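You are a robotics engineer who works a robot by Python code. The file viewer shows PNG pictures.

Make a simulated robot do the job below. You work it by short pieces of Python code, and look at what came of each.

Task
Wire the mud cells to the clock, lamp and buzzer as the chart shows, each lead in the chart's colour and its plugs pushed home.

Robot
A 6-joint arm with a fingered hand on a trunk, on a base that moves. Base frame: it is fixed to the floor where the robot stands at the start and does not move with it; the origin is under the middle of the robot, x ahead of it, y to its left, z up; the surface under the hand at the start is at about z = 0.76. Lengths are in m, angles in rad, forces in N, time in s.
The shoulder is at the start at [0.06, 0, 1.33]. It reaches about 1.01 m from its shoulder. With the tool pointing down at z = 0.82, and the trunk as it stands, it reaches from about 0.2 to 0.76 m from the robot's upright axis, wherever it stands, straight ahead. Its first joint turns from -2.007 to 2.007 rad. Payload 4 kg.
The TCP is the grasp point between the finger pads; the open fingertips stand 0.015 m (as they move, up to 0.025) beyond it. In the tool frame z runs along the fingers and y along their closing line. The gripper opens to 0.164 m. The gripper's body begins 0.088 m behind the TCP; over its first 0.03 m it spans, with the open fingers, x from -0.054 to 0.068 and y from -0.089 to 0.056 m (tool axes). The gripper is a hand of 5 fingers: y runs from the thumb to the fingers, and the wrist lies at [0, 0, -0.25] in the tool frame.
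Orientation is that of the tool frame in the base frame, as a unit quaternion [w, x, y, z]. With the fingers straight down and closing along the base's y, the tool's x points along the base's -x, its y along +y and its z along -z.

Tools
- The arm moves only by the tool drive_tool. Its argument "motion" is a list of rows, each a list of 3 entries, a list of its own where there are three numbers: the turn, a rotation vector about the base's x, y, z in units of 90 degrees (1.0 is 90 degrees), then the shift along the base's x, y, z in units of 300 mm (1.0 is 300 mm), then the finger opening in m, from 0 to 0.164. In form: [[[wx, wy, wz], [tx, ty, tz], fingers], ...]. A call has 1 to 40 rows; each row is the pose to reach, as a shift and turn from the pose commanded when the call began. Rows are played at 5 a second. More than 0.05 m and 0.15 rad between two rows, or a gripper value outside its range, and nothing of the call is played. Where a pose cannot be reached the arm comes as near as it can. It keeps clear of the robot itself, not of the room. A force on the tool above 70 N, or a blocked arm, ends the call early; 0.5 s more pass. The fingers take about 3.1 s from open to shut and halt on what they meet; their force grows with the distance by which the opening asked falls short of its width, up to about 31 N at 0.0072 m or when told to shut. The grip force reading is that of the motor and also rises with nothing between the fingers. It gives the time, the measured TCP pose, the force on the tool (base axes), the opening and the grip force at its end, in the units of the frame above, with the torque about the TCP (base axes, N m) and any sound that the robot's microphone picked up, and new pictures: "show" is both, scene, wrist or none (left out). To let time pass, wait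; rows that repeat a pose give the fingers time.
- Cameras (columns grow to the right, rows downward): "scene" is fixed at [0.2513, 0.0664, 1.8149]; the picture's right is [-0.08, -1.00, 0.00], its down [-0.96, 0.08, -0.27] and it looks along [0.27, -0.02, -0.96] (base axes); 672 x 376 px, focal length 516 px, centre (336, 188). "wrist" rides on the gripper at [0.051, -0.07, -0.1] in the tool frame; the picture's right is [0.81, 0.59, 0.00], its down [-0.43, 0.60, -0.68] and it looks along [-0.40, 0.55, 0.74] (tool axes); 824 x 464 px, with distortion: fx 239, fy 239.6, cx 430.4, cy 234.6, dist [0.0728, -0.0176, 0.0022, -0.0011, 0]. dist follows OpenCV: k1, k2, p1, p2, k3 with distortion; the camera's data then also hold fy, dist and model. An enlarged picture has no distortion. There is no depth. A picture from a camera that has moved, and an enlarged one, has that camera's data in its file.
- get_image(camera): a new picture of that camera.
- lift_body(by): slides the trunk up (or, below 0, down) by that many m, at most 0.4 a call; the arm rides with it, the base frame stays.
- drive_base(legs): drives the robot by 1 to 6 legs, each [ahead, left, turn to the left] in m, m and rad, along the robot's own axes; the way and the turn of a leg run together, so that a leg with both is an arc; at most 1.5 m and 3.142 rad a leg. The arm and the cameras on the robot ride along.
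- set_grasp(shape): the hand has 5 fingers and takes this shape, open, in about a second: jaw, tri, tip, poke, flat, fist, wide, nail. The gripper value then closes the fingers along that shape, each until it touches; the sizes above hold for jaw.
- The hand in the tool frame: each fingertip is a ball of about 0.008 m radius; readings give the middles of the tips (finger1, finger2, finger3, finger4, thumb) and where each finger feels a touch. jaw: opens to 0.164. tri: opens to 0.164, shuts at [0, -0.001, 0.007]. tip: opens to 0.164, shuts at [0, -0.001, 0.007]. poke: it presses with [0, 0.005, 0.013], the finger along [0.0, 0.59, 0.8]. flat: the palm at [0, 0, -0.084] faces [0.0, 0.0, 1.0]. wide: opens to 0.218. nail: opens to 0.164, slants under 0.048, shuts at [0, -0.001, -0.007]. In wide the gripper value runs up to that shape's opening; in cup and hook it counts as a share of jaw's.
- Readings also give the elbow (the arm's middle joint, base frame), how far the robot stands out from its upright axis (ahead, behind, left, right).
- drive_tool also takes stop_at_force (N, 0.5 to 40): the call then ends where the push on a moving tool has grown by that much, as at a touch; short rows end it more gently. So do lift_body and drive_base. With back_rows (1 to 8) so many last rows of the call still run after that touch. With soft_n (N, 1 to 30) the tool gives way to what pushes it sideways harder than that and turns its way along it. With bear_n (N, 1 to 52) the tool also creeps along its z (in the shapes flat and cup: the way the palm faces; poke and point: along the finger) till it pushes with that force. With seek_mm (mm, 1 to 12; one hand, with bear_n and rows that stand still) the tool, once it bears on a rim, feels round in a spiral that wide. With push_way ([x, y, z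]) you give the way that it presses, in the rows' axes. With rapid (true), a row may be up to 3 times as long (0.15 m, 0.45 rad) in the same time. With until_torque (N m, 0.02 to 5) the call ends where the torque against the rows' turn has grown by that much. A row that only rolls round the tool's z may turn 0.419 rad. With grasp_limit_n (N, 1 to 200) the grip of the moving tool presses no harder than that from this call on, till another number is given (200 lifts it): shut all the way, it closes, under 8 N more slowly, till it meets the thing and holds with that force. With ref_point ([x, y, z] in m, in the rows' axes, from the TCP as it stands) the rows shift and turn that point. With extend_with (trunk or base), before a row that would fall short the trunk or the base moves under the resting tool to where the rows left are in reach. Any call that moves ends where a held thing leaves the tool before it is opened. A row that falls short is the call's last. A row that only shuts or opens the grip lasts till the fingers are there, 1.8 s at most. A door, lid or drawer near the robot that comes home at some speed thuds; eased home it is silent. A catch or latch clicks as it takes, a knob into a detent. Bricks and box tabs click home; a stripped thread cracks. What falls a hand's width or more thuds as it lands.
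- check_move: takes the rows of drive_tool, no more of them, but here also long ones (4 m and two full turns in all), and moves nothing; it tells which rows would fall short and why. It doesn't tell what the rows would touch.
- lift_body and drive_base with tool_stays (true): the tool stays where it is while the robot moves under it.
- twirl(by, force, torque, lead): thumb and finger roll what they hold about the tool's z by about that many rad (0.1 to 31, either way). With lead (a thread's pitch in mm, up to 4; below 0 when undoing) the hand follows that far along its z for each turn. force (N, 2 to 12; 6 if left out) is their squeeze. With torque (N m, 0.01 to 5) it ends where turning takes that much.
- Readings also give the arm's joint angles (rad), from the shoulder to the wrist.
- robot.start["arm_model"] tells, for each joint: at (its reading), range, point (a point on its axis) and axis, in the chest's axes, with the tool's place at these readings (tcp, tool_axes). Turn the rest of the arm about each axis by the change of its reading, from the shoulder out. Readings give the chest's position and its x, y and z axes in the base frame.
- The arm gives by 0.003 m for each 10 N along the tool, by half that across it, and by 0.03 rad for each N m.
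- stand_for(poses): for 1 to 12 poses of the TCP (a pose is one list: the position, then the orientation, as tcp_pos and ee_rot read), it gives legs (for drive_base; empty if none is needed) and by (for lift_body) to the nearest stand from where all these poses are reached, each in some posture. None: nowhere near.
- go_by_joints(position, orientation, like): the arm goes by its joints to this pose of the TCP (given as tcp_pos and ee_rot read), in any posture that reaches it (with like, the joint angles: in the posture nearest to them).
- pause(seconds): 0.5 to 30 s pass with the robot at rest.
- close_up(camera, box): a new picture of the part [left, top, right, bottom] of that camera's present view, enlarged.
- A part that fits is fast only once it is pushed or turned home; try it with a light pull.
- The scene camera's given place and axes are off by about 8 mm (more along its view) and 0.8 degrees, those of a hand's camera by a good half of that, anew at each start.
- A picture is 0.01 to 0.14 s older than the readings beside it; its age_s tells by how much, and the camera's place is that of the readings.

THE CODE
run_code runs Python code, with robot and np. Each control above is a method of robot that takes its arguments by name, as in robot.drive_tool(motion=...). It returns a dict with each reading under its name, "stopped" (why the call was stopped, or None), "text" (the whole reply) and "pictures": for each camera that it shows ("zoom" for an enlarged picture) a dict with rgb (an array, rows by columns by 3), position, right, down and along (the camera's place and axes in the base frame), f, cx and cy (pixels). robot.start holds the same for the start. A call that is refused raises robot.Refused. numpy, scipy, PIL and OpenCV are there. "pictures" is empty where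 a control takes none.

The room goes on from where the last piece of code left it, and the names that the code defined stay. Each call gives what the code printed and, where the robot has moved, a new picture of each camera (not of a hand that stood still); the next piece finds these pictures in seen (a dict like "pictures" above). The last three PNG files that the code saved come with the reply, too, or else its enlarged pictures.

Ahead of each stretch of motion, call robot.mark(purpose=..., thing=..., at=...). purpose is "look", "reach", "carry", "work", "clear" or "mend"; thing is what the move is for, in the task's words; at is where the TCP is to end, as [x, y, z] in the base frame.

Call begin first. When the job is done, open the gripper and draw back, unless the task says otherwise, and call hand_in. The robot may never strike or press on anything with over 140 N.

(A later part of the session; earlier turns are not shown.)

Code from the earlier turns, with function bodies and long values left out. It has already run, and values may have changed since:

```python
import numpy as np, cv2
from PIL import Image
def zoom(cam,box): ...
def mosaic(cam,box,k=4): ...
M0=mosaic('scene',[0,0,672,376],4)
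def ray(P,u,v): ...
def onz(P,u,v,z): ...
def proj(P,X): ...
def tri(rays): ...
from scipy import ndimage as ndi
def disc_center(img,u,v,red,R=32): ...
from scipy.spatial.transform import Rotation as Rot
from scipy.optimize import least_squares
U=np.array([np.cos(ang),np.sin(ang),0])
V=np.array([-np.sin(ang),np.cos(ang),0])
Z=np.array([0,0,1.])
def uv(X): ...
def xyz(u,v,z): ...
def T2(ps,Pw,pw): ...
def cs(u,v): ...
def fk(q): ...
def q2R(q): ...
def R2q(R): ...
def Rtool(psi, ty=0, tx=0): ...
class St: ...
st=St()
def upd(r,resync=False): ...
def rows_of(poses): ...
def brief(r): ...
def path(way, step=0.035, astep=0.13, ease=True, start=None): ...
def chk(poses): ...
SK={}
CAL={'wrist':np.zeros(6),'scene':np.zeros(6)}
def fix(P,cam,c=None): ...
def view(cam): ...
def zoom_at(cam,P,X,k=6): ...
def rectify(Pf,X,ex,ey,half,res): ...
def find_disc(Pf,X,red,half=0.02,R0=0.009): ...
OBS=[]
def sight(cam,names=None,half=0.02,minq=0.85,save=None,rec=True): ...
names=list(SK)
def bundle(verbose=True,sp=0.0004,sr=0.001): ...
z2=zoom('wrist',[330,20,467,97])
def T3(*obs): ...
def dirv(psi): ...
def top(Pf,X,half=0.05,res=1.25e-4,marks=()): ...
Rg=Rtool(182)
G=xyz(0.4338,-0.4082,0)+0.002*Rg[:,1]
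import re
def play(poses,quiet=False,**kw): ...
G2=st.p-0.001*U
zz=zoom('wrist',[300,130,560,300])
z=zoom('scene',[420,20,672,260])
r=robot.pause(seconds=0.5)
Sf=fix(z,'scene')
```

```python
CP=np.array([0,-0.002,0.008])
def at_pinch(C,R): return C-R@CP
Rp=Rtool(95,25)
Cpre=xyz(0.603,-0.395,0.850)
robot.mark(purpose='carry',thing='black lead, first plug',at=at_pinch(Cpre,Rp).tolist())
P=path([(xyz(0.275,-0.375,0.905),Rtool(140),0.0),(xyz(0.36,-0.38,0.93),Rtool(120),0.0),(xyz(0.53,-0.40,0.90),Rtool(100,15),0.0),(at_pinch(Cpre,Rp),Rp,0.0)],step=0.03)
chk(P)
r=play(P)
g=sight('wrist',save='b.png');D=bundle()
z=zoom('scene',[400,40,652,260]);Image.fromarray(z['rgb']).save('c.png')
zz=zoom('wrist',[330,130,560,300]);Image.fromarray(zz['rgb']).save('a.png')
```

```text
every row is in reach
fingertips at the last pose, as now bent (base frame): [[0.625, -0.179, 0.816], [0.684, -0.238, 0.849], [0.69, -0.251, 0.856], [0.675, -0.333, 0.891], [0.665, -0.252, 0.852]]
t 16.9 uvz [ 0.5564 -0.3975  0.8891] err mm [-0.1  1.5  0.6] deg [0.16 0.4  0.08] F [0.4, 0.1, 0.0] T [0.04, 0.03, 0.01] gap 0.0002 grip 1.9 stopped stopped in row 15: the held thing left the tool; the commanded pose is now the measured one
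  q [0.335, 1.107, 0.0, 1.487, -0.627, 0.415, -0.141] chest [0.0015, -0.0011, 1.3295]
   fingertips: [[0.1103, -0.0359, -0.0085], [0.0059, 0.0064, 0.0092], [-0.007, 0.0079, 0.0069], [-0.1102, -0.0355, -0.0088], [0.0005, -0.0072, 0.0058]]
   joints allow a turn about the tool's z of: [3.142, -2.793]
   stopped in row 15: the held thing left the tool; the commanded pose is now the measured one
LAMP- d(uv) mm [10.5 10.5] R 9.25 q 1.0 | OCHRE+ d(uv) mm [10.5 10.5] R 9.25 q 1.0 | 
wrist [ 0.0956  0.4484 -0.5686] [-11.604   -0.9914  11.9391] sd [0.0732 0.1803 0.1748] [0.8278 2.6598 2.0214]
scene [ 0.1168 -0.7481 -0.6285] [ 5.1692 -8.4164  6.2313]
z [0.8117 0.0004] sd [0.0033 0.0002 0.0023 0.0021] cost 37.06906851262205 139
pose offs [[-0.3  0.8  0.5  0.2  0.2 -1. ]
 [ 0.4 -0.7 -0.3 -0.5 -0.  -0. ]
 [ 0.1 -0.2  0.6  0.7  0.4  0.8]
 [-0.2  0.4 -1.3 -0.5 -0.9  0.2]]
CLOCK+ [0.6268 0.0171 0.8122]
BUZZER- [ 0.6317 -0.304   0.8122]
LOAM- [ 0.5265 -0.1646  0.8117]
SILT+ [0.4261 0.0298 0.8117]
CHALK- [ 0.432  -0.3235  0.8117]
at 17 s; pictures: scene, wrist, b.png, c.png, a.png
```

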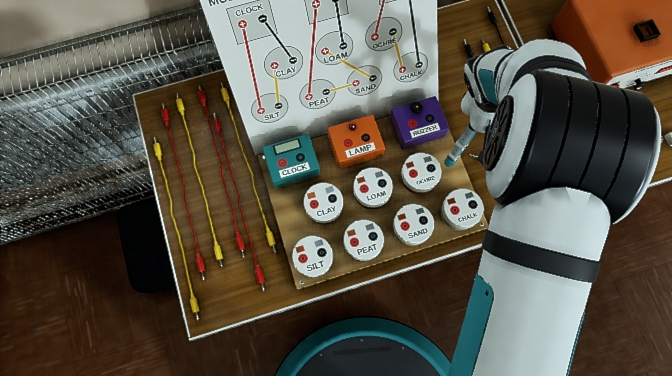

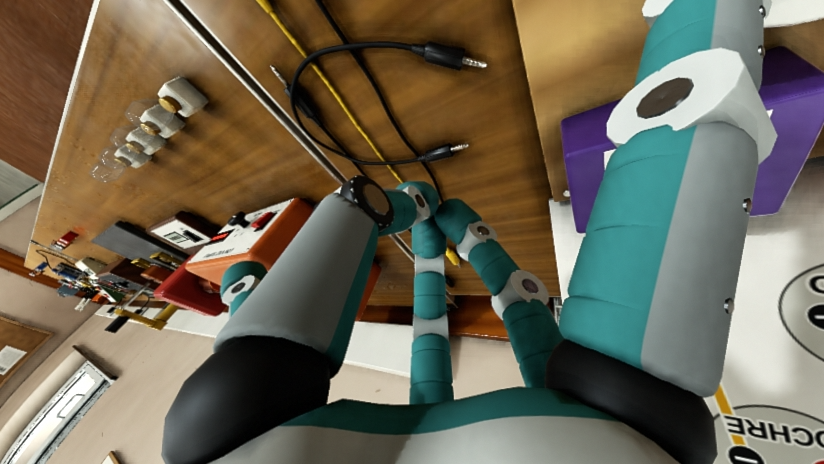

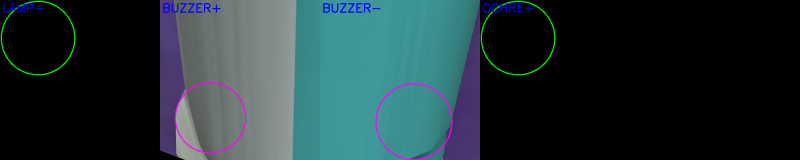

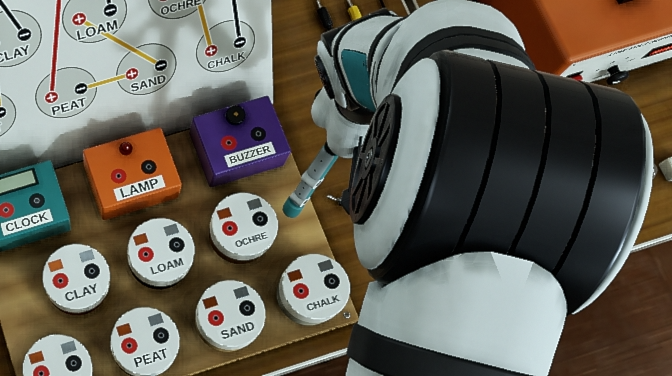

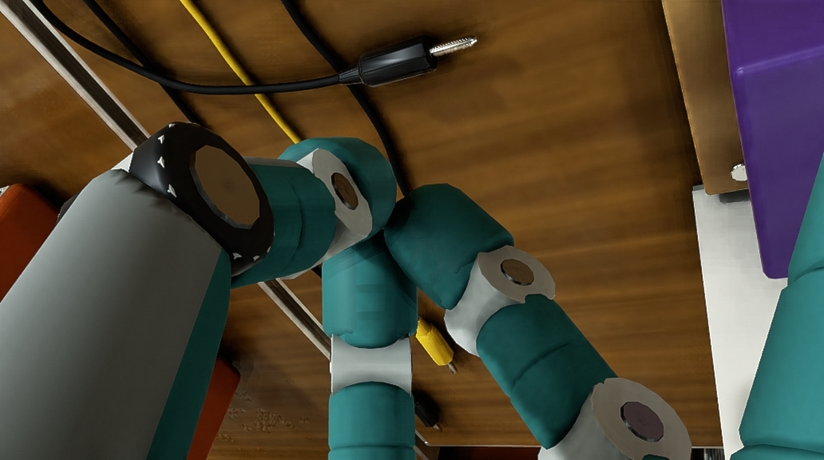

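```python
OBS[:]=[o for o in OBS if o['pose']!=len(st.log)]
st.p,st.R=st.mp.copy(),st.mR.copy()
CAL['wrist']=np.zeros(6);CAL['scene']=np.zeros(6)
D=bundle()
_fd=find_disc
def find_disc(Pf,X,red,half=0.02,R0=0.0094):
    Xc,R,q,img,c=_fd(Pf,X,red,half,R0)
    yy,xx=np.mgrid[:img.shape[0],:img.shape[1]];rr=np.hypot(xx-c[0],yy-c[1])
    a=np.median(img[(rr>50)&(rr<80)],axis=0).astype(float);b=np.median(img[(rr>105)&(rr<120)],axis=0).astype(float)
    good=np.linalg.norm(a-b)>25 and ((a[0]>1.6*a[1] and a[0]>60) if red else (a.max()<110 and a.max()-a.min()<30))
    if (img.max(2)==0).mean()>0.25: good=False
    return Xc,R,(q if good else 0),img,c
zw=zoom('wrist',[230,0,580,200]);Image.fromarray(zw['rgb']).save('a.png')
zf=fix(zw,'wrist')
Image.fromarray(top(zf,xyz(0.53,-0.46,0.766),0.16,4e-4)).save('b.png')
for l in st.log[-4:]: print(l['text'])
```

```text
wrist [ 0.2945 -0.0288  0.0607] [-3.2827  3.4986  3.0117] sd [0.0833 0.1615 0.1736] [1.4616 2.6405 2.7062]
scene [ 0.203  -0.2349  0.1032] [ 0.6316 -5.3655  7.4603]
z [0.8226 0.0002] sd [0.0037 0.0002 0.0021 0.0022] cost 5.976134469895069 129
pose offs [[ 0.1 -0.1  0.5  0.   0.1 -0. ]
 [-0.6  0.5 -0.2  0.1  0.2 -0.1]
 [ 0.8 -0.4 -0.2 -0.2 -0.3  0.1]]
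CLOCK+ [0.6211 0.0115 0.8228]
BUZZER- [ 0.6219 -0.306   0.8228]
LOAM- [ 0.5197 -0.1665  0.8226]
SILT+ [0.4232 0.0269 0.8226]
CHALK- [ 0.4241 -0.3224  0.8226]
clock: 8.8
tcp_pos: [0.5133, -0.2982, 0.7765]
ee_rot: [0.0, -0.132, 0.991, 0.0]
force: [0.0, 0.6, 0.2]
mean force: [-0.07, 0.35, 2.2]
torque: [0.0, -0.02, 0.0]
finger_gap: 0.0098
finger_force: 5.9
shape: tip
fingertips: [[0.1046, -0.0328, -0.0042], [0.0067, 0.0104, 0.0078], [-0.0072, 0.0115, 0.0067], [-0.1049, -0.0352, -0.0044], [0.0003, -0.0125, 0.0075]]
touch: [-, [0.0062, 0.005, 0.0074], [-0.0056, 0.0049, 0.0078], -, [0.0002, -0.0079, 0.0079]]
joint angles: [0.583, 1.3, 0.0, 1.45, 0.003, 0.389, -2.424]
elbow: [0.3506, -0.1908, 1.3868]
joints allow a turn about the tool's z of: [5.411, -0.524]
trunk travel left (down, up): [-0.858, 0.132]
robot x, y, heading: [0.0017, 0.0022, 0.003]
stands out: [0.635, 0.308, 0.308, 0.407]
chest position: [0.0011, -0.001, 1.3299]
chest axes: [[1.0, 0.0, -0.0017], [0.0, 1.0, 0.0005], [0.0017, -0.0005, 1.0]]
clock: 11.1
tcp_pos: [0.4148, -0.3267, 0.9004]
ee_rot: [0.001, 0.192, 0.981, -0.001]
force: [-0.8, 0.7, -0.7]
torque: [-0.03, -0.02, 0.02]
finger_gap: 0.0097
finger_force: 5.7
shape: tip
fingertips: [[0.0923, -0.03, 0.0033], [0.0067, 0.0104, 0.0078], [-0.0066, 0.0103, 0.007], [-0.0927, -0.0303, 0.004], [0.0003, -0.0125, 0.0075]]
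touch: [-, [0.0076, 0.0053, 0.0067], [-0.0074, 0.0055, 0.0081], -, [-0.0001, -0.0075, 0.0078]]
joint angles: [0.747, 0.908, 0.0, 1.876, -0.002, 0.356, -1.93]
elbow: [0.2811, -0.2025, 1.5147]
joints allow a turn about the tool's z of: [4.887, -1.047]
trunk travel left (down, up): [-0.858, 0.132]
robot x, y, heading: [0.0017, 0.0022, 0.003]
stands out: [0.501, 0.308, 0.308, 0.402]
chest position: [0.0005, -0.0012, 1.3299]
chest axes: [[1.0, 0.0, -0.0012], [0.0, 1.0, 0.0007], [0.0012, -0.0007, 1.0]]
clock: 13.5
tcp_pos: [0.4148, -0.3267, 0.9007]
ee_rot: [0.0, 0.19, 0.982, -0.001]
force: [-0.2, 0.3, -0.2]
mean force: [0.31, -0.32, -0.39]
torque: [-0.01, -0.03, -0.02]
finger_gap: 0.0099
finger_force: 5.8
shape: tip
fingertips: [[0.0893, -0.0288, 0.0058], [0.0081, 0.0096, 0.0066], [-0.0086, 0.0097, 0.006], [-0.0888, -0.0289, 0.0049], [0.0001, -0.0145, 0.0071]]
touch: [-, [0.0076, 0.0035, 0.0069], [-0.0071, 0.0042, 0.0067], -, [-0.0004, -0.0082, 0.0084]]
joint angles: [0.747, 0.908, 0.0, 1.876, -0.003, 0.358, -1.93]
elbow: [0.2811, -0.2025, 1.5147]
trunk travel left (down, up): [-0.858, 0.132]
robot x, y, heading: [0.0017, 0.0022, 0.003]
stands out: [0.498, 0.308, 0.308, 0.4]
chest position: [0.0006, -0.0012, 1.3299]
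chest axes: [[1.0, 0.0, -0.0013], [0.0, 1.0, 0.0006], [0.0013, -0.0006, 1.0]]
clock: 16.9
tcp_pos: [0.6313, -0.2627, 0.8891]
ee_rot: [0.127, 0.559, 0.815, -0.09]
force: [0.4, 0.1, 0.0]
torque: [0.04, 0.03, 0.01]
finger_gap: 0.0002
finger_force: 1.9
shape: tip
fingertips: [[0.1103, -0.0359, -0.0085], [0.0059, 0.0064, 0.0092], [-0.007, 0.0079, 0.0069], [-0.1102, -0.0355, -0.0088], [0.0005, -0.0072, 0.0058]]
joint angles: [0.335, 1.107, 0.0, 1.487, -0.627, 0.415, -0.141]
elbow: [0.3749, -0.1101, 1.4551]
joints allow a turn about the tool's z of: [3.142, -2.793]
trunk travel left (down, up): [-0.858, 0.132]
robot x, y, heading: [0.0016, 0.0021, 0.003]
stands out: [0.681, 0.308, 0.308, 0.383]
chest position: [0.0015, -0.0011, 1.3295]
chest axes: [[1.0, 0.0003, -0.001], [-0.0003, 1.0, 0.0006], [0.001, -0.0006, 1.0]]
stopped in row 15: the held thing left the tool; the commanded pose is now the measured one
at 17 s; pictures: a.png, b.png
```

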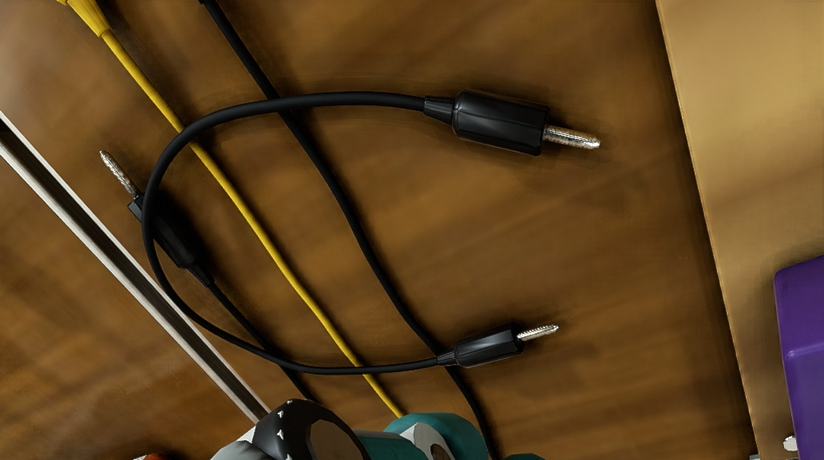

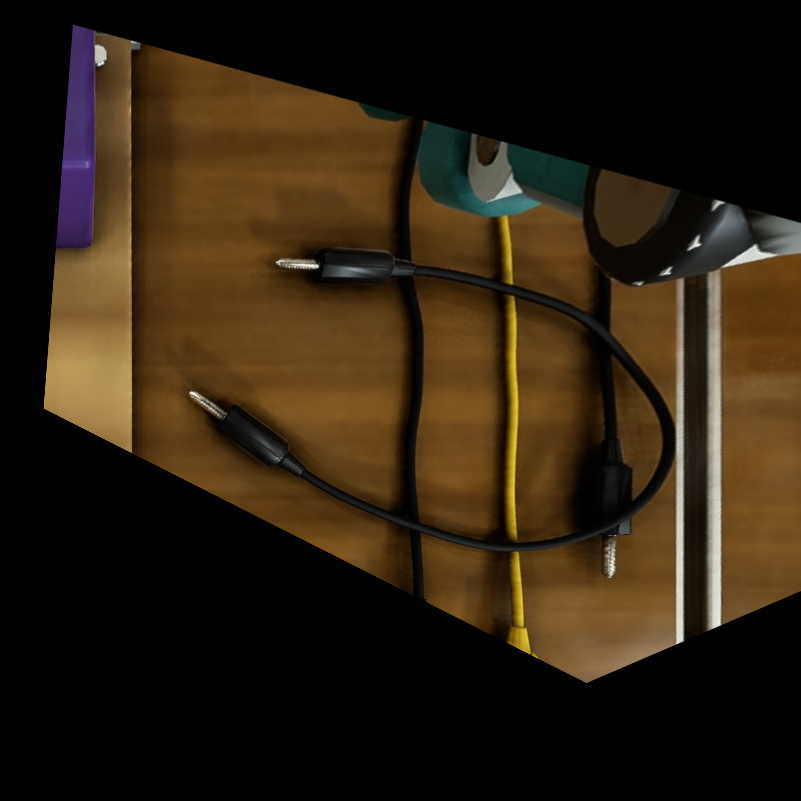

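```python
ZT=0.760;ZP=0.7663
def cmask(img,col):
    f=cv2.GaussianBlur(img,(0,0),0.8).astype(float);R_,G_,B_=f[...,0],f[...,1],f[...,2]
    if col=='K': m=(f.max(2)<120)&(R_-B_<0.22*R_+3)&(G_-R_<0.2*G_+4)&(B_-G_<0.22*B_+5)
    if col=='R': m=(R_>55)&(G_<0.42*R_)&(B_<0.42*R_)&(G_-B_<0.14*R_)
    if col=='Y': m=(R_>75)&(G_>0.74*R_)&(B_<0.5*G_)
    occ=(G_>R_*1.35+6)&(B_>R_*1.3+6)
    return m,ndi.binary_dilation(occ,iterations=3)
PROF=[(0.017,0.0064),(0.0428,0.0064),(0.0448,0.0042),(0.055,0.0028)]
def ring(X,d,s,r,n=36):
    a=np.cross(d,[0.3,0.5,0.81]);a/=np.linalg.norm(a);b=np.cross(d,a);t=np.linspace(0,2*np.pi,n,endpoint=False)
    return X-d*s+r*(np.cos(t)[:,None]*a+np.sin(t)[:,None]*b)
def hulls(Pf,X,d,dr=0):
    parts=[[(0.017,0.0064+dr),(0.0428,0.0064+dr),(0.0448,0.0042)],[(0.0448,0.0040),(0.055,0.0028)],[(0,0.0008),(0.003,0.002),(0.017,0.002)]]
    return [cv2.convexHull(proj(Pf,np.vstack([ring(X,d,s,r) for s,r in p])).astype(np.float32)-0.5)[:,0] for p in parts]
def overlay(Pf,X,d,dr=0,img=None,col=(0,255,0)):
    img=Pf['rgb'].copy() if img is None else img
    for h in hulls(Pf,X,d,dr): cv2.polylines(img,[(h*16).astype(np.int32)],True,col,1,cv2.LINE_AA,4)
    return img
from scipy.optimize import minimize
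def fit_flat(Pf,col,tip_uv,psi,z=ZP,search=0.006,dpsi=12,save=None):
    m,occ=cmask(Pf['rgb'],col);w=np.where(m,1.0,-1.0)*(~occ)
    H,Wd=w.shape
    def score(x):
        X=xyz(x[0],x[1],z);d=dirv(x[2]*1e3);hs=hulls(Pf,X,d)[:2]
        al=np.vstack(hs);x0,y0=np.maximum(np.floor(al.min(0)).astype(int)-1,0);x1,y1=np.minimum(np.ceil(al.max(0)).astype(int)+2,[Wd,H])
        if x1<=x0 or y1<=y0: return 0
        c=np.zeros((y1-y0,x1-x0),np.uint8)
        for h in hs: cv2.fillConvexPoly(c,((h-[x0,y0])*16).astype(np.int32),255,cv2.LINE_AA,4)
        return -(c*w[y0:y1,x0:x1]).sum()/255
    c0=xyz(*tip_uv,0)-0.03*dirv(psi);cands=[]
    for du in np.arange(-search,search+1e-9,0.002):
        for dv in np.arange(-search,search+1e-9,0.002):
            for dp in np.arange(-dpsi,dpsi+1,6):
                t=uv(c0+du*U+dv*V+0.03*dirv(psi+dp));x=[t[0],t[1],(psi+dp)*1e-3];cands.append((score(x),x))
    x=min(cands,key=lambda c:c[0])[1]
    for it in range(2):
        s=minimize(score,x,method='Nelder-Mead',options=dict(initial_simplex=np.array(x)+np.vstack([np.zeros(3),np.diag([.001,.001,.003])]),xatol=2e-5,fatol=0.5));x=s.x
    X=xyz(x[0],x[1],z);d=dirv(x[2]*1e3)
    if save:
        o=overlay(Pf,X,d);Image.fromarray(o).save(save)
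    print('tip',uv(X),'heading',round(x[2]*1e3,1),'score',round(-s.fun))
    return X,x[2]*1e3
XB,hB=fit_flat(zf,'K',(0.533,-0.376),55,save='a.png')
XA,hA=fit_flat(zf,'K',(0.585,-0.41),90,save='b.png')
```

```text
tip [ 0.5343 -0.3775  0.7663] heading 53.6 score 3024
tip [ 0.5865 -0.4109  0.7663] heading 83.3 score 1310
at 17 s; pictures: a.png, b.png
```

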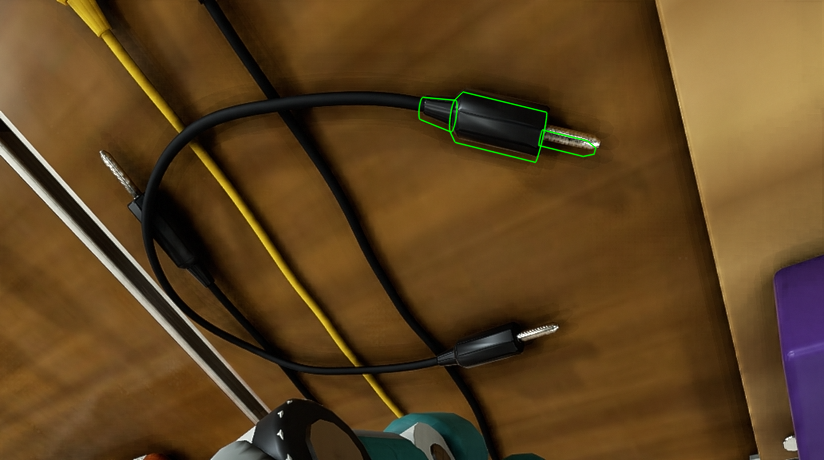

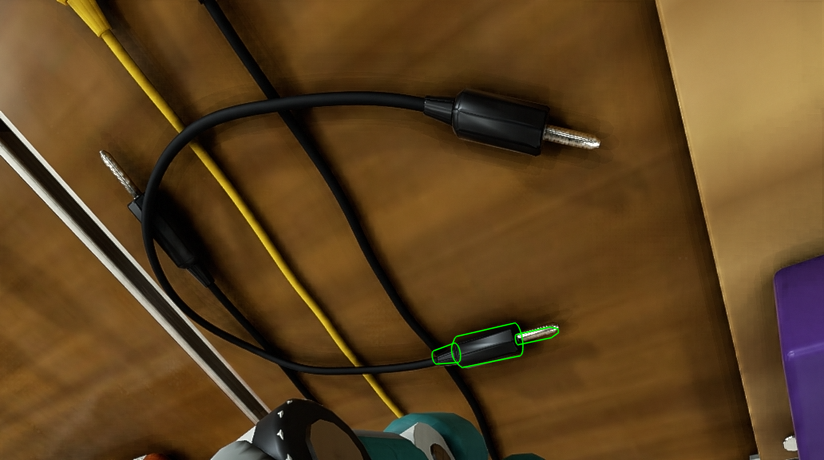

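```python
def grasp_pose(Xtip,head,sgn=1,s=0.0335,ty=0,tx=0,dpsi=0):
    R=Rtool(head+dpsi+(0 if sgn>0 else 180),ty,tx)
    C=Xtip-s*dirv(head);C[2]=ZT+0.008
    return C-R@np.array([0,-0.002,0.007]),R
XB=xyz(0.5333,-0.377,ZP);hB=55.5
Pg,Rg=grasp_pose(XB,hB,dpsi=-4)
robot.mark(purpose='mend',thing='black lead, dropped plug',at=Pg.tolist())
r=play(path([(Pg+Z*0.06,Rg,0.03),(Pg+Z*0.02,Rg,0.032)],step=0.025),grasp_limit_n=200)
zz=zoom('wrist',[350,150,520,280]);zf=fix(zz,'wrist')
XB2,hB2=fit_flat(zf,'K',uv(XB)[:2],hB,save='a.png')
g=sight('wrist',save='b.png')
```

```text
t 19.4 uvz [ 0.5168 -0.407   0.7947] err mm [ 1.2 -0.9 -0.3] deg [-0.47  0.11 -0.03] F [0.4, 0.4, -0.6] T [0.05, 0.03, 0.05] gap 0.0319 grip 0.1 stopped None
  q [0.48, 1.356, 0.0, 1.22, -0.01, 0.562, -0.023] chest [0.0025, -0.0004, 1.3296]
   fingertips: [[0.1127, -0.0352, -0.0111], [0.0152, 0.0192, 0.0056], [-0.0135, 0.0185, 0.0073], [-0.1124, -0.0359, -0.0114], [0.0001, -0.0235, 0.0067]]
   joints allow a turn about the tool's z of: [2.967, -2.967]
tip [ 0.5301 -0.3771  0.7663] heading 53.4 score 7539
at 19 s; pictures: scene, wrist, a.png
```

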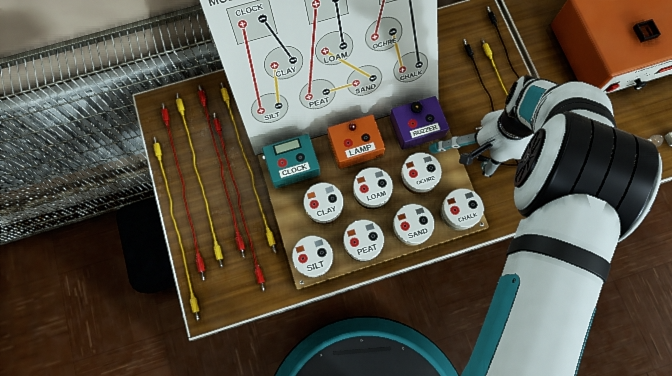

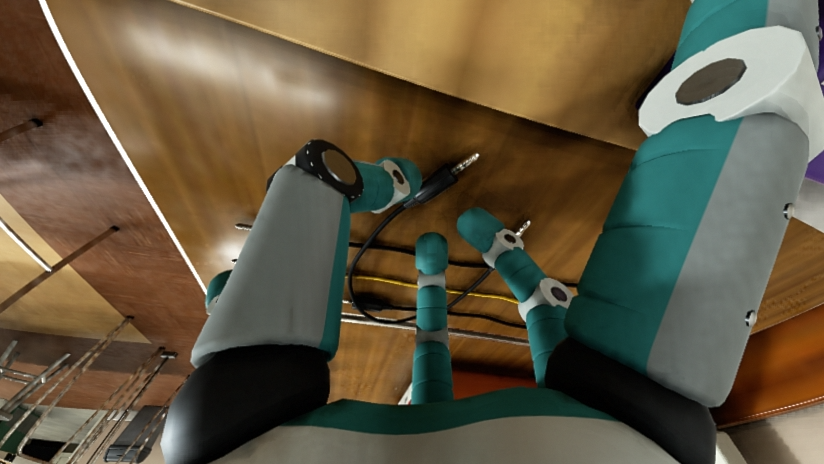

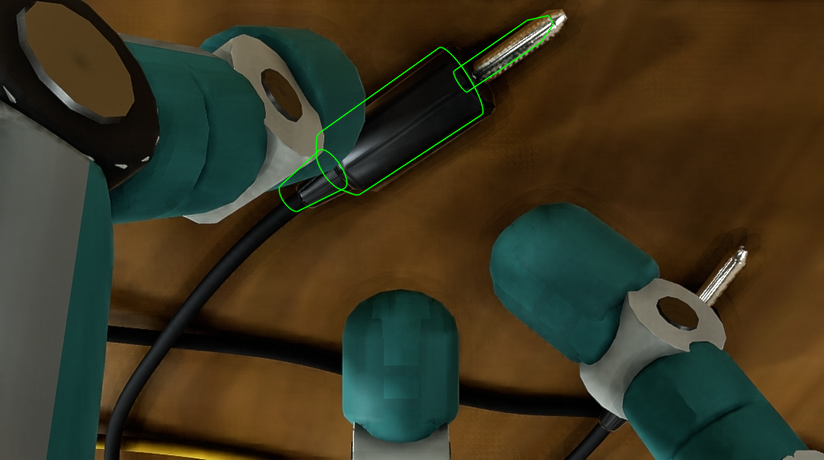

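```python
def clicks(Pf,tip,rear,z=ZP):
    a=onz(Pf,*tip,z);b=onz(Pf,*rear,z);d=uv(a-b);h=np.degrees(np.arctan2(d[1],d[0]));print('tip',uv(a),'heading',round(h,1),'len',round(np.linalg.norm(a-b),4));return a,h
XB,hB=clicks(zf,(565,12),(296,204))
print(zz['rgb'][100,450],zz['rgb'][100,485],zz['rgb'][135,460],zz['rgb'][160,450],zz['rgb'][140,390],zz['rgb'][165,420])
Pg,Rg=grasp_pose(XB,hB,dpsi=-2)
off=st.mp-st.p;off[2]=0
Pg=Pg-0.7*off
r=play([(Pg+Z*h,Rg,0.032) for h in (0.010,0.004,0.001,0.0,-0.001)],stop_at_force=7)
r=play([(st.p,Rg,0.02),(st.p,Rg,0.0085),(st.p,Rg,0.0085)])
zz=zoom('wrist',[350,150,520,280]);Image.fromarray(zz['rgb']).save('a.png')
```

```text
tip [ 0.5318 -0.3753  0.7663] heading 54.9 len 0.0575
[14 15 15] [22 16 11] [37 22  4] [65 41 11] [29 31 32] [34 18  2]
t 20.9 uvz [ 0.5154 -0.4031  0.7755] err mm [1.9 0.4 1.5] deg [-0.48  0.1  -0.14] F [0.2, -1.0, 5.8] T [0.04, -0.02, -0.01] gap 0.0321 grip 0.1 stopped None
  q [0.478, 1.401, 0.0, 1.19, -0.012, 0.55, -0.044] chest [0.002, -0.0003, 1.3297]
   fingertips: [[0.1127, -0.0352, -0.0111], [0.0152, 0.0192, 0.0056], [-0.0145, 0.0188, 0.0056], [-0.1124, -0.0359, -0.0114], [0.0001, -0.0238, 0.0063]]
   touch: [-, [0.0145, 0.0162, 0.0152], [-0.0105, 0.0195, 0.0157], -, [0.0018, -0.0242, 0.0165]]
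   joints allow a turn about the tool's z of: [2.967, -2.967]
t 22.0 uvz [ 0.5155 -0.4028  0.7735] err mm [ 1.9  0.8 -0.5] deg [-0.38  0.16 -0.14] F [0.4, 0.3, 1.5] T [0.07, -0.02, 0.0] gap 0.015 grip 26.0 stopped None
  q [0.478, 1.403, 0.0, 1.189, -0.012, 0.55, -0.044] chest [0.0023, -0.0003, 1.3295]
   mean force: [-0.14, -0.26, 4.46]
   fingertips: [[0.1104, -0.0365, -0.0092], [0.0073, 0.0101, 0.0048], [-0.0068, 0.0112, 0.0055], [-0.1105, -0.0364, -0.0086], [-0.0004, -0.0119, 0.0043]]
   touch: [[0.1111, -0.0367, -0.0016], [0.0058, 0.0057, 0.0074], [-0.0059, 0.0059, 0.0059], -, [-0.0004, -0.0072, 0.0061]]
   joints allow a turn about the tool's z of: [2.967, -2.967]
at 22 s; pictures: scene, wrist, a.png
```

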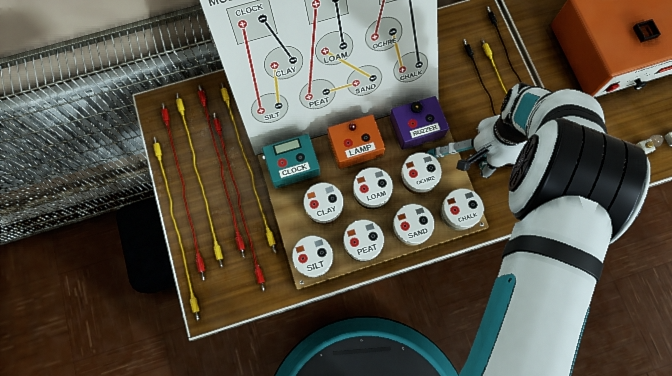

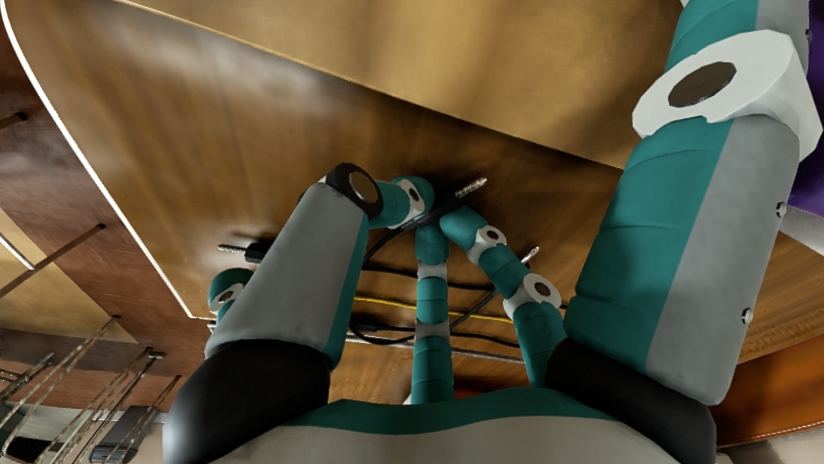

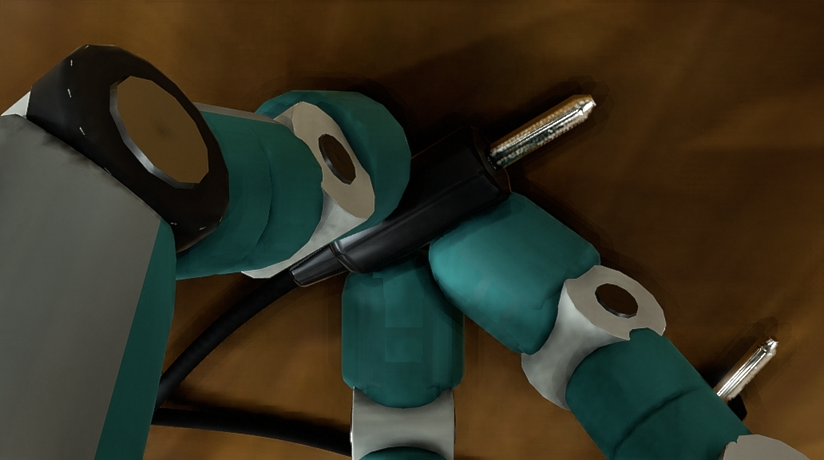

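```python
Rp=Rtool(95,22)
Cpre=xyz(0.603,-0.392,0.842)
gg=0.0085
robot.mark(purpose='carry',thing='black lead, first plug',at=at_pinch(Cpre,Rp).tolist())
P=path([(st.p+Z*0.03,Rg,gg),(xyz(0.56,-0.415,0.85),Rtool(75,8),gg),(xyz(0.602,-0.405,0.862),Rtool(93,19),gg),(at_pinch(Cpre,Rp),Rp,gg)],step=0.02,astep=0.1)
r=play(P)
g=sight('wrist',save='b.png')
z=zoom('scene',[400,40,652,260]);Image.fromarray(z['rgb']).save('c.png')
zz=zoom('wrist',[350,130,600,300]);Image.fromarray(zz['rgb']).save('a.png')
```

```text
t 23.9 uvz [ 0.5526 -0.4134  0.8447] err mm [ 0.7 -0.1 -1.2] deg [-0.05  0.21 -0.79] F [-0.1, 0.5, 0.7] T [0.02, 0.02, -0.01] gap 0.0123 grip 28.0 stopped stopped in row 8: the held thing left the tool; the commanded pose is now the measured one
  q [0.414, 1.281, 0.0, 1.21, -0.187, 0.625, -0.147] chest [0.0023, -0.0007, 1.3296]
   fingertips: [[0.1082, -0.0344, -0.0065], [0.0062, 0.0046, 0.0029], [-0.0059, 0.0049, 0.0028], [-0.1087, -0.0347, -0.007], [0.0, -0.0061, 0.0019]]
   joints allow a turn about the tool's z of: [3.142, -2.793]
   heard: thud
   stopped in row 8: the held thing left the tool; the commanded pose is now the measured one
at 24 s; pictures: scene, wrist, b.png, c.png, a.png
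```

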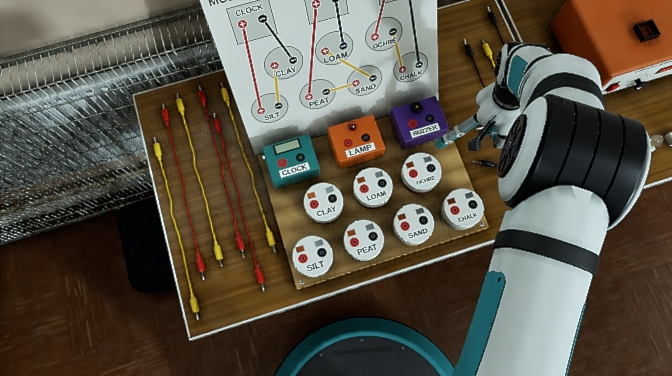

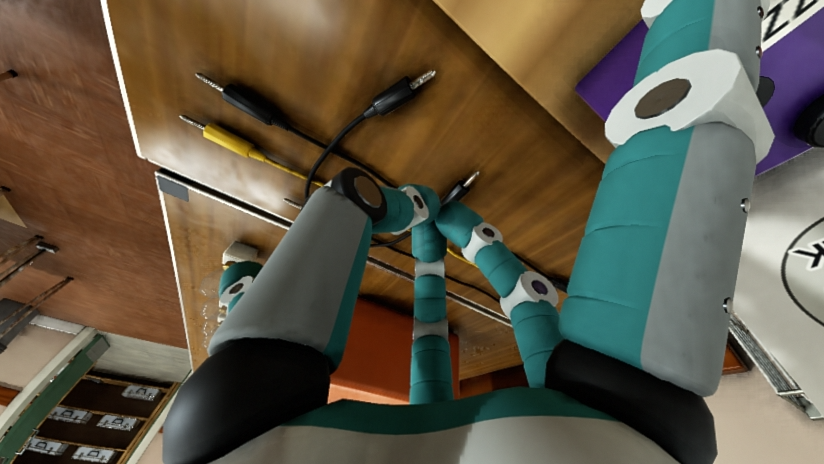

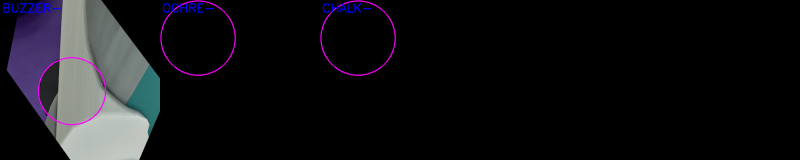

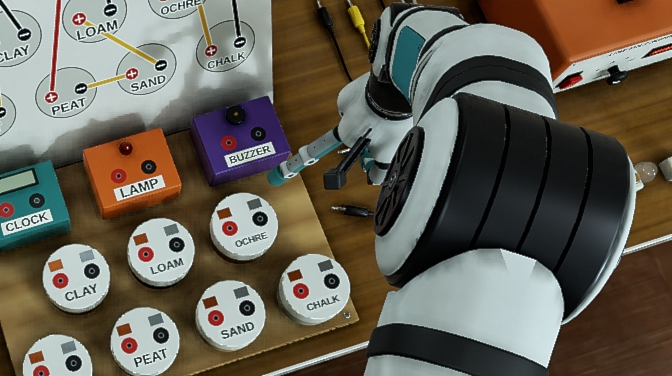

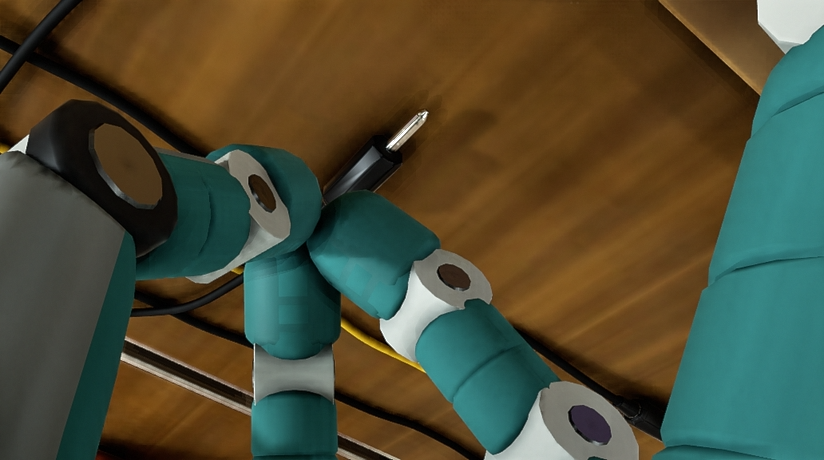

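```python
st.p,st.R=st.mp.copy(),st.mR.copy();st.g=0.012
robot.mark(purpose='mend',thing='black lead, dropped plug',at=xyz(0.52,-0.42,0.88).tolist())
r=play(path([(xyz(0.52,-0.42,0.885),Rtool(60),0.05)],step=0.025))
r=robot.set_grasp(shape='nail');upd(r);st.g=0.164;brief(r)
g=sight('wrist',save='b.png')
```

```text
t 25.2 uvz [ 0.5207 -0.4203  0.8854] err mm [ 0.7 -0.1  0.4] deg [ 0.09  0.07 -0.36] F [-0.4, -0.4, 0.4] T [0.01, 0.04, -0.04] gap 0.0434 grip 0.1 stopped None
  q [0.499, 1.157, 0.0, 1.337, 0.003, 0.648, -0.199] chest [0.0024, -0.0005, 1.3296]
   fingertips: [[0.1121, -0.0361, -0.0109], [0.0167, 0.0236, 0.0073], [-0.0159, 0.0244, 0.0068], [-0.1132, -0.0363, -0.0112], [0.0007, -0.0318, 0.007]]
   joints allow a turn about the tool's z of: [3.142, -2.793]
t 26.2 uvz [ 0.5208 -0.4202  0.8853] err mm [ 0.8 -0.   0.3] deg [ 0.18  0.14 -0.36] F [-0.1, 0.1, -0.1] T [0.03, -0.01, 0.01] gap 0.1562 grip 0.0 stopped None
  q [0.497, 1.159, 0.0, 1.335, 0.003, 0.649, -0.197] chest [0.0024, -0.0004, 1.3296]
   fingertips: [[0.112, -0.0369, -0.0114], [0.0516, 0.0721, 0.0066], [-0.0522, 0.0724, 0.007], [-0.1132, -0.0363, -0.0112], [0.0003, -0.0891, 0.0066]]
at 26 s; pictures: scene, wrist, b.png
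```

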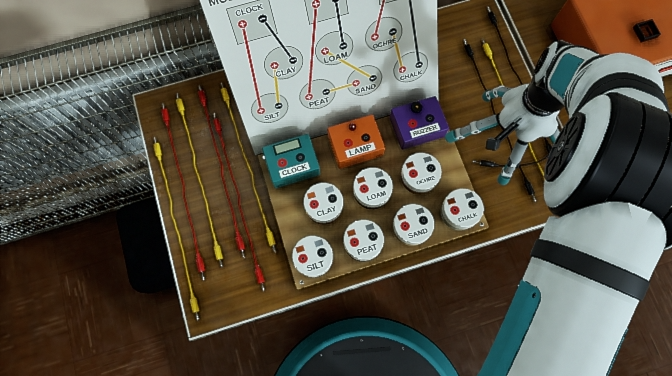

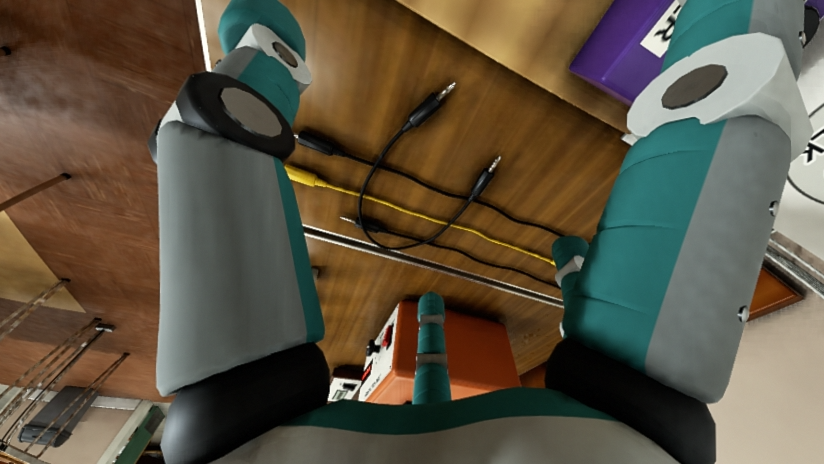

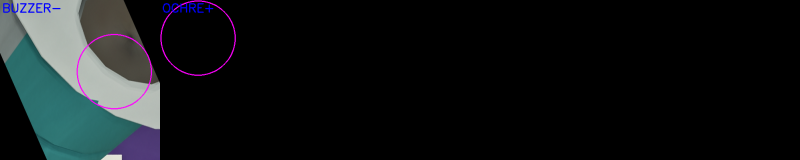

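```python
wa=zoom('wrist',[390,70,527,180]);Image.fromarray(wa['rgb']).save('a.png')
wb=zoom('wrist',[270,120,407,240]);Image.fromarray(wb['rgb']).save('b.png')
sa=zoom('scene',[455,105,567,205]);Image.fromarray(sa['rgb']).save('c.png')
print(sorted({(o['cam'],o['pose']) for o in OBS}),len(st.log))
```

```text
[('scene', 1), ('wrist', 1), ('wrist', 2), ('wrist', 7)] 14
at 26 s; pictures: a.png, b.png, c.png
```

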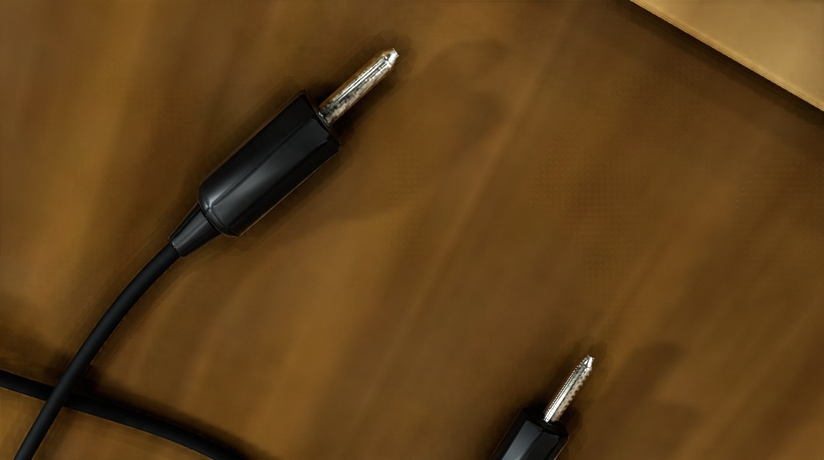

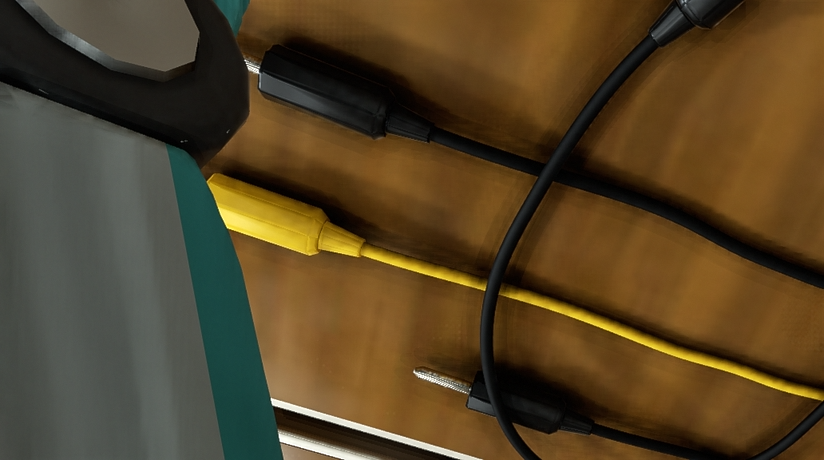

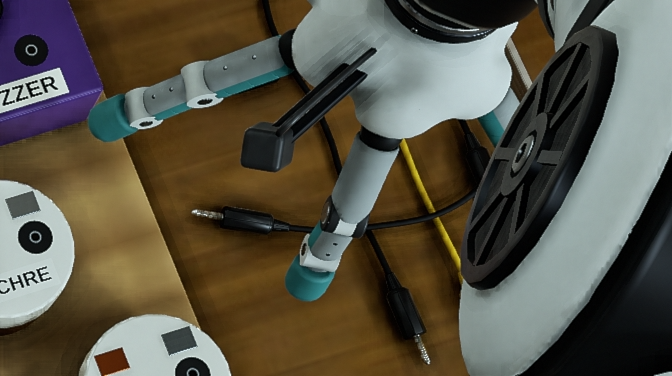

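```python
LM={}
def addlm(name,P,cam,px,pose):
    Pf=fix(P,cam);X=onz(Pf,*px,0.766)
    LM.setdefault(name,X)
    OBS.append(dict(cam=cam,name=name,P={a:b for a,b in P.items() if a!='rgb'},px=np.array(px,float)+0.5,dist=np.linalg.norm(X-Pf['position']),pose=pose,sig=0.0004))
def bundle(verbose=True,sp=0.0004,sr=0.001):
    poses=sorted({o['pose'] for o in OBS if o['cam']=='wrist'});lms=list(LM)
    groups={}
    for o in OBS: groups.setdefault((o['cam'],o['pose']),[]).append(o)
    n0=54+3*len(lms)
    def unpack(x):
        X={k:np.r_[x[14+2*i:16+2*i],x[12]+(x[13] if k[:-1] in('CLOCK','LAMP','BUZZER') else 0)] for i,k in enumerate(names)}
        X.update({k:x[54+3*i:57+3*i] for i,k in enumerate(lms)})
        return x[:6],x[6:12],X,x[n0:].reshape(-1,6)
    def res(x,det=False):
        cw,cs_,X,pp=unpack(x);out=[];D=[]
        for (cam,ps),L in groups.items():
            c=cw+pp[poses.index(ps)] if cam=='wrist' else cs_
            F=fix(L[0]['P'],cam,c)
            for o in L:
                Fo=dict(F,f=o['P']['f'],cx=o['P']['cx'],cy=o['P']['cy'])
                e=(proj(Fo,X[o['name']])-o['px'])/o['P']['f']*o['dist']
                out+=list(e/o.get('sig',0.00012+0.0003*o['dist']*(cam=='wrist')));D.append((cam,ps,o['name'],e*1e3))
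        if det: return D
        out+=list(cw/np.array([.005]*3+[.003]*3))+list(cs_/np.array([.009]*3+[.006,.006,.012]))+list((pp/np.array([sr]*3+[sp]*3)).ravel())+[x[13]/0.0005]
        out+=[(X[k][2]-0.7663)/0.001 for k in lms if k[0] in 'KYR']
        return np.array(out)
    x0=np.r_[CAL['wrist'],CAL['scene'],SK['LOAM+'][2],0,np.concatenate([SK[k][:2] for k in names]),np.ravel([LM[k] for k in lms]),np.zeros(6*len(poses))]
    s=least_squares(res,x0,x_scale=0.001,loss='soft_l1',f_scale=2.0)
    cw,cs_,X,pp=unpack(s.x);CAL['wrist']=cw;CAL['scene']=cs_;SK.update({k:X[k] for k in names});LM.update({k:X[k] for k in lms})
    C=np.linalg.inv(s.jac.T@s.jac);sd=np.sqrt(np.diag(C));D=res(s.x,True)
    if verbose:
        print('wrist',np.degrees(cw[:3]),cw[3:]*1e3,'sd',np.degrees(sd[:3]),sd[3:6]*1e3)
        print('scene',np.degrees(cs_[:3]),cs_[3:]*1e3)
        print('z',s.x[12:14],'sd',sd[12:16],'cost',round(s.cost,1),len(s.fun))
        print('pose offs',(pp*1e3).round(1)[-5:].tolist())
        print([(k,uv(SK[k]).round(4).tolist()) for k in ('CLOCK+','BUZZER-','LOAM-','SILT+','CHALK-')])
        print('worst',[(d[0],d[1],d[2],d[3].round(2).tolist()) for d in sorted(D,key=lambda d:-np.abs(d[3]).max())[:3]])
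    return D
addlm('K2',M0,'scene',(2142,806),1);addlm('K2',z2,'wrist',(427,138),2)
addlm('K3',M0,'scene',(2225,654),1);addlm('K3',wb,'wrist',(414,372),14)
addlm('B',wa,'wrist',(395,52),14);addlm('B',sa,'scene',(192,211),1)
addlm('K1',M0,'scene',(2034,832),1)
OBS.pop();LM.pop('K1')
D=bundle();print({k:uv(v) for k,v in LM.items()})
zf=fix(wa,'wrist');XB,hB=clicks(zf,(395,52),(177,249));print(uv(onz(zf,590,357,ZP)))
```

```text
wrist [ 0.309  -0.0562  0.1713] [-1.2039  2.8659  3.412 ] sd [0.0786 0.151  0.1541] [0.6287 0.9422 1.3878]
scene [ 0.0825 -0.0942  0.2369] [-1.2626 -5.9441 10.0617]
z [0.8227 0.0002] sd [0.0012 0.0002 0.0019 0.0017] cost 7.9 149
pose offs [[0.2, -0.6, 0.7, -0.0, -0.0, 0.1], [-0.9, 0.6, -0.2, 0.2, 0.5, -0.0], [0.9, -0.2, -0.4, -0.3, -0.4, -0.0], [-0.0, 0.2, 0.0, 0.1, 0.0, 0.0]]
[('CLOCK+', [0.6192, 0.0109, 0.8229]), ('BUZZER-', [0.6192, -0.3057, 0.8229]), ('LOAM-', [0.5177, -0.1663, 0.8227]), ('SILT+', [0.4221, 0.0268, 0.8227]), ('CHALK-', [0.4221, -0.3216, 0.8227])]
worst [('wrist', 7, 'OCHRE-', [-0.16, -0.02]), ('wrist', 2, 'CLOCK+', [-0.01, -0.12]), ('wrist', 1, 'CLAY+', [-0.1, -0.04])]
{'K2': array([ 0.3969, -0.4668,  0.7662]), 'K3': array([ 0.4601, -0.5424,  0.7664]), 'B': array([ 0.518 , -0.3739,  0.7713])}
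tip [ 0.5185 -0.3745  0.7663] heading 63.0 len 0.0548
[ 0.5845 -0.409   0.7663]
at 26 s; pictures: none, as the robot has not moved
```

```python
Pg,Rg=grasp_pose(XB,hB,dpsi=-11)
robot.mark(purpose='mend',thing='black lead, dropped plug',at=Pg.tolist())
P=path([(Pg+Z*0.085,Rg,0.07),(Pg+Z*0.05,Rg,0.028)],step=0.02)
r=play(P+[P[-1]])
zz=zoom('wrist',[330,130,560,300]);Image.fromarray(zz['rgb']).save('a.png')
z=zoom('scene',[440,100,580,210]);Image.fromarray(z['rgb']).save('c.png')
```

```text
t 28.6 uvz [ 0.5039 -0.4063  0.8263] err mm [-0.8 -0.9  1.3] deg [0.   0.   0.11] F [-0.2, -0.3, 0.2] T [-0.01, -0.01, 0.01] gap 0.0467 grip 0.1 stopped None
  q [0.497, 1.258, 0.0, 1.332, 0.005, 0.553, -0.065] chest [0.0023, -0.0004, 1.3296]
   fingertips: [[0.112, -0.0369, -0.0114], [0.0155, 0.0206, -0.0068], [-0.0153, 0.0213, -0.0074], [-0.1132, -0.0363, -0.0112], [-0.0001, -0.0347, -0.0028]]
   joints allow a turn about the tool's z of: [2.967, -2.967]
at 29 s; pictures: scene, wrist, a.png, c.png
```

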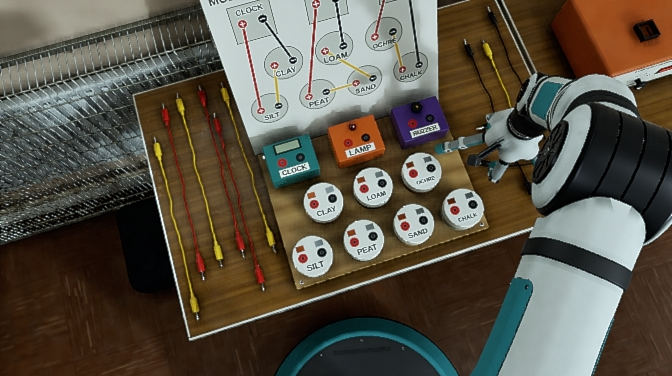

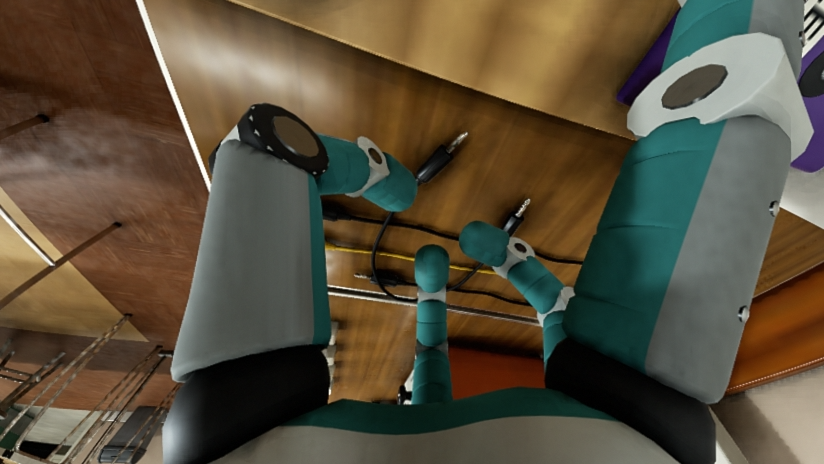

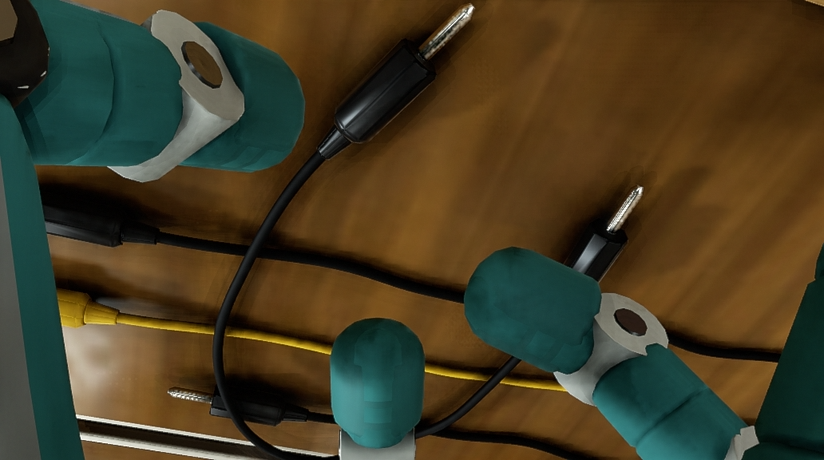

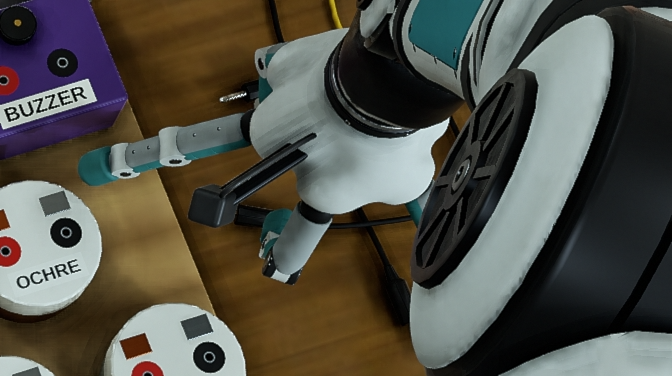

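```python
zf=fix(zz,'wrist');XB,hB=clicks(zf,(471,7),(325,154))
def nail_pose(Xtip,head,sgn=1,s=0.0335,ty=0,tx=0,dpsi=0,y=0.018,hb=0.009):
    R=Rtool(head+dpsi+(0 if sgn>0 else 180),ty,tx)
    C=Xtip-s*dirv(head)
    p=C-R@np.array([0,-0.002,-0.006])
    low=min((R@np.array([sx*0.727*y,y,-0.007]))[2] for sx in (1,-1))
    low=min(low,(R@np.array([0,-y/0.809,-0.007]))[2])
    p[2]=ZT+hb-low
    return p,R
Pg,Rg=nail_pose(XB,hB,tx=11,ty=-1.5,dpsi=-12)
for s_ in (1,-1): print(uv(Pg+Rg@np.array([s_*0.112,-0.036,-0.011])))
print(uv(Pg))
r=play(path([(Pg+Z*0.03,Rg,0.03),(Pg+Z*0.012,Rg,0.03)],step=0.02))
zz=zoom('wrist',[350,150,520,280]);zf=fix(zz,'wrist');Image.fromarray(overlay(zf,XB,dirv(hB))).save('a.png')
```

```text
tip [ 0.5188 -0.3738  0.7663] heading 63.3 len 0.0539
[ 0.5483 -0.2962  0.7865]
[ 0.4083 -0.4711  0.7806]
[ 0.5045 -0.4041  0.7659]
t 30.2 uvz [ 0.5021 -0.4025  0.7781] err mm [-2.8  0.9  0.2] deg [ 0.08 -0.18 -0.38] F [0.6, -0.8, -0.1] T [0.01, -0.02, -0.02] gap 0.0299 grip 0.1 stopped None
  q [0.503, 1.497, 0.0, 0.97, 0.026, 0.862, -0.068] chest [0.0026, -0.0005, 1.3296]
   fingertips: [[0.112, -0.0369, -0.0114], [0.0132, 0.0194, -0.0071], [-0.0138, 0.0187, -0.0074], [-0.1132, -0.0363, -0.0112], [-0.0003, -0.0227, -0.0069]]
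   joints allow a turn about the tool's z of: [2.967, -2.793]
at 30 s; pictures: scene, wrist, a.png
```

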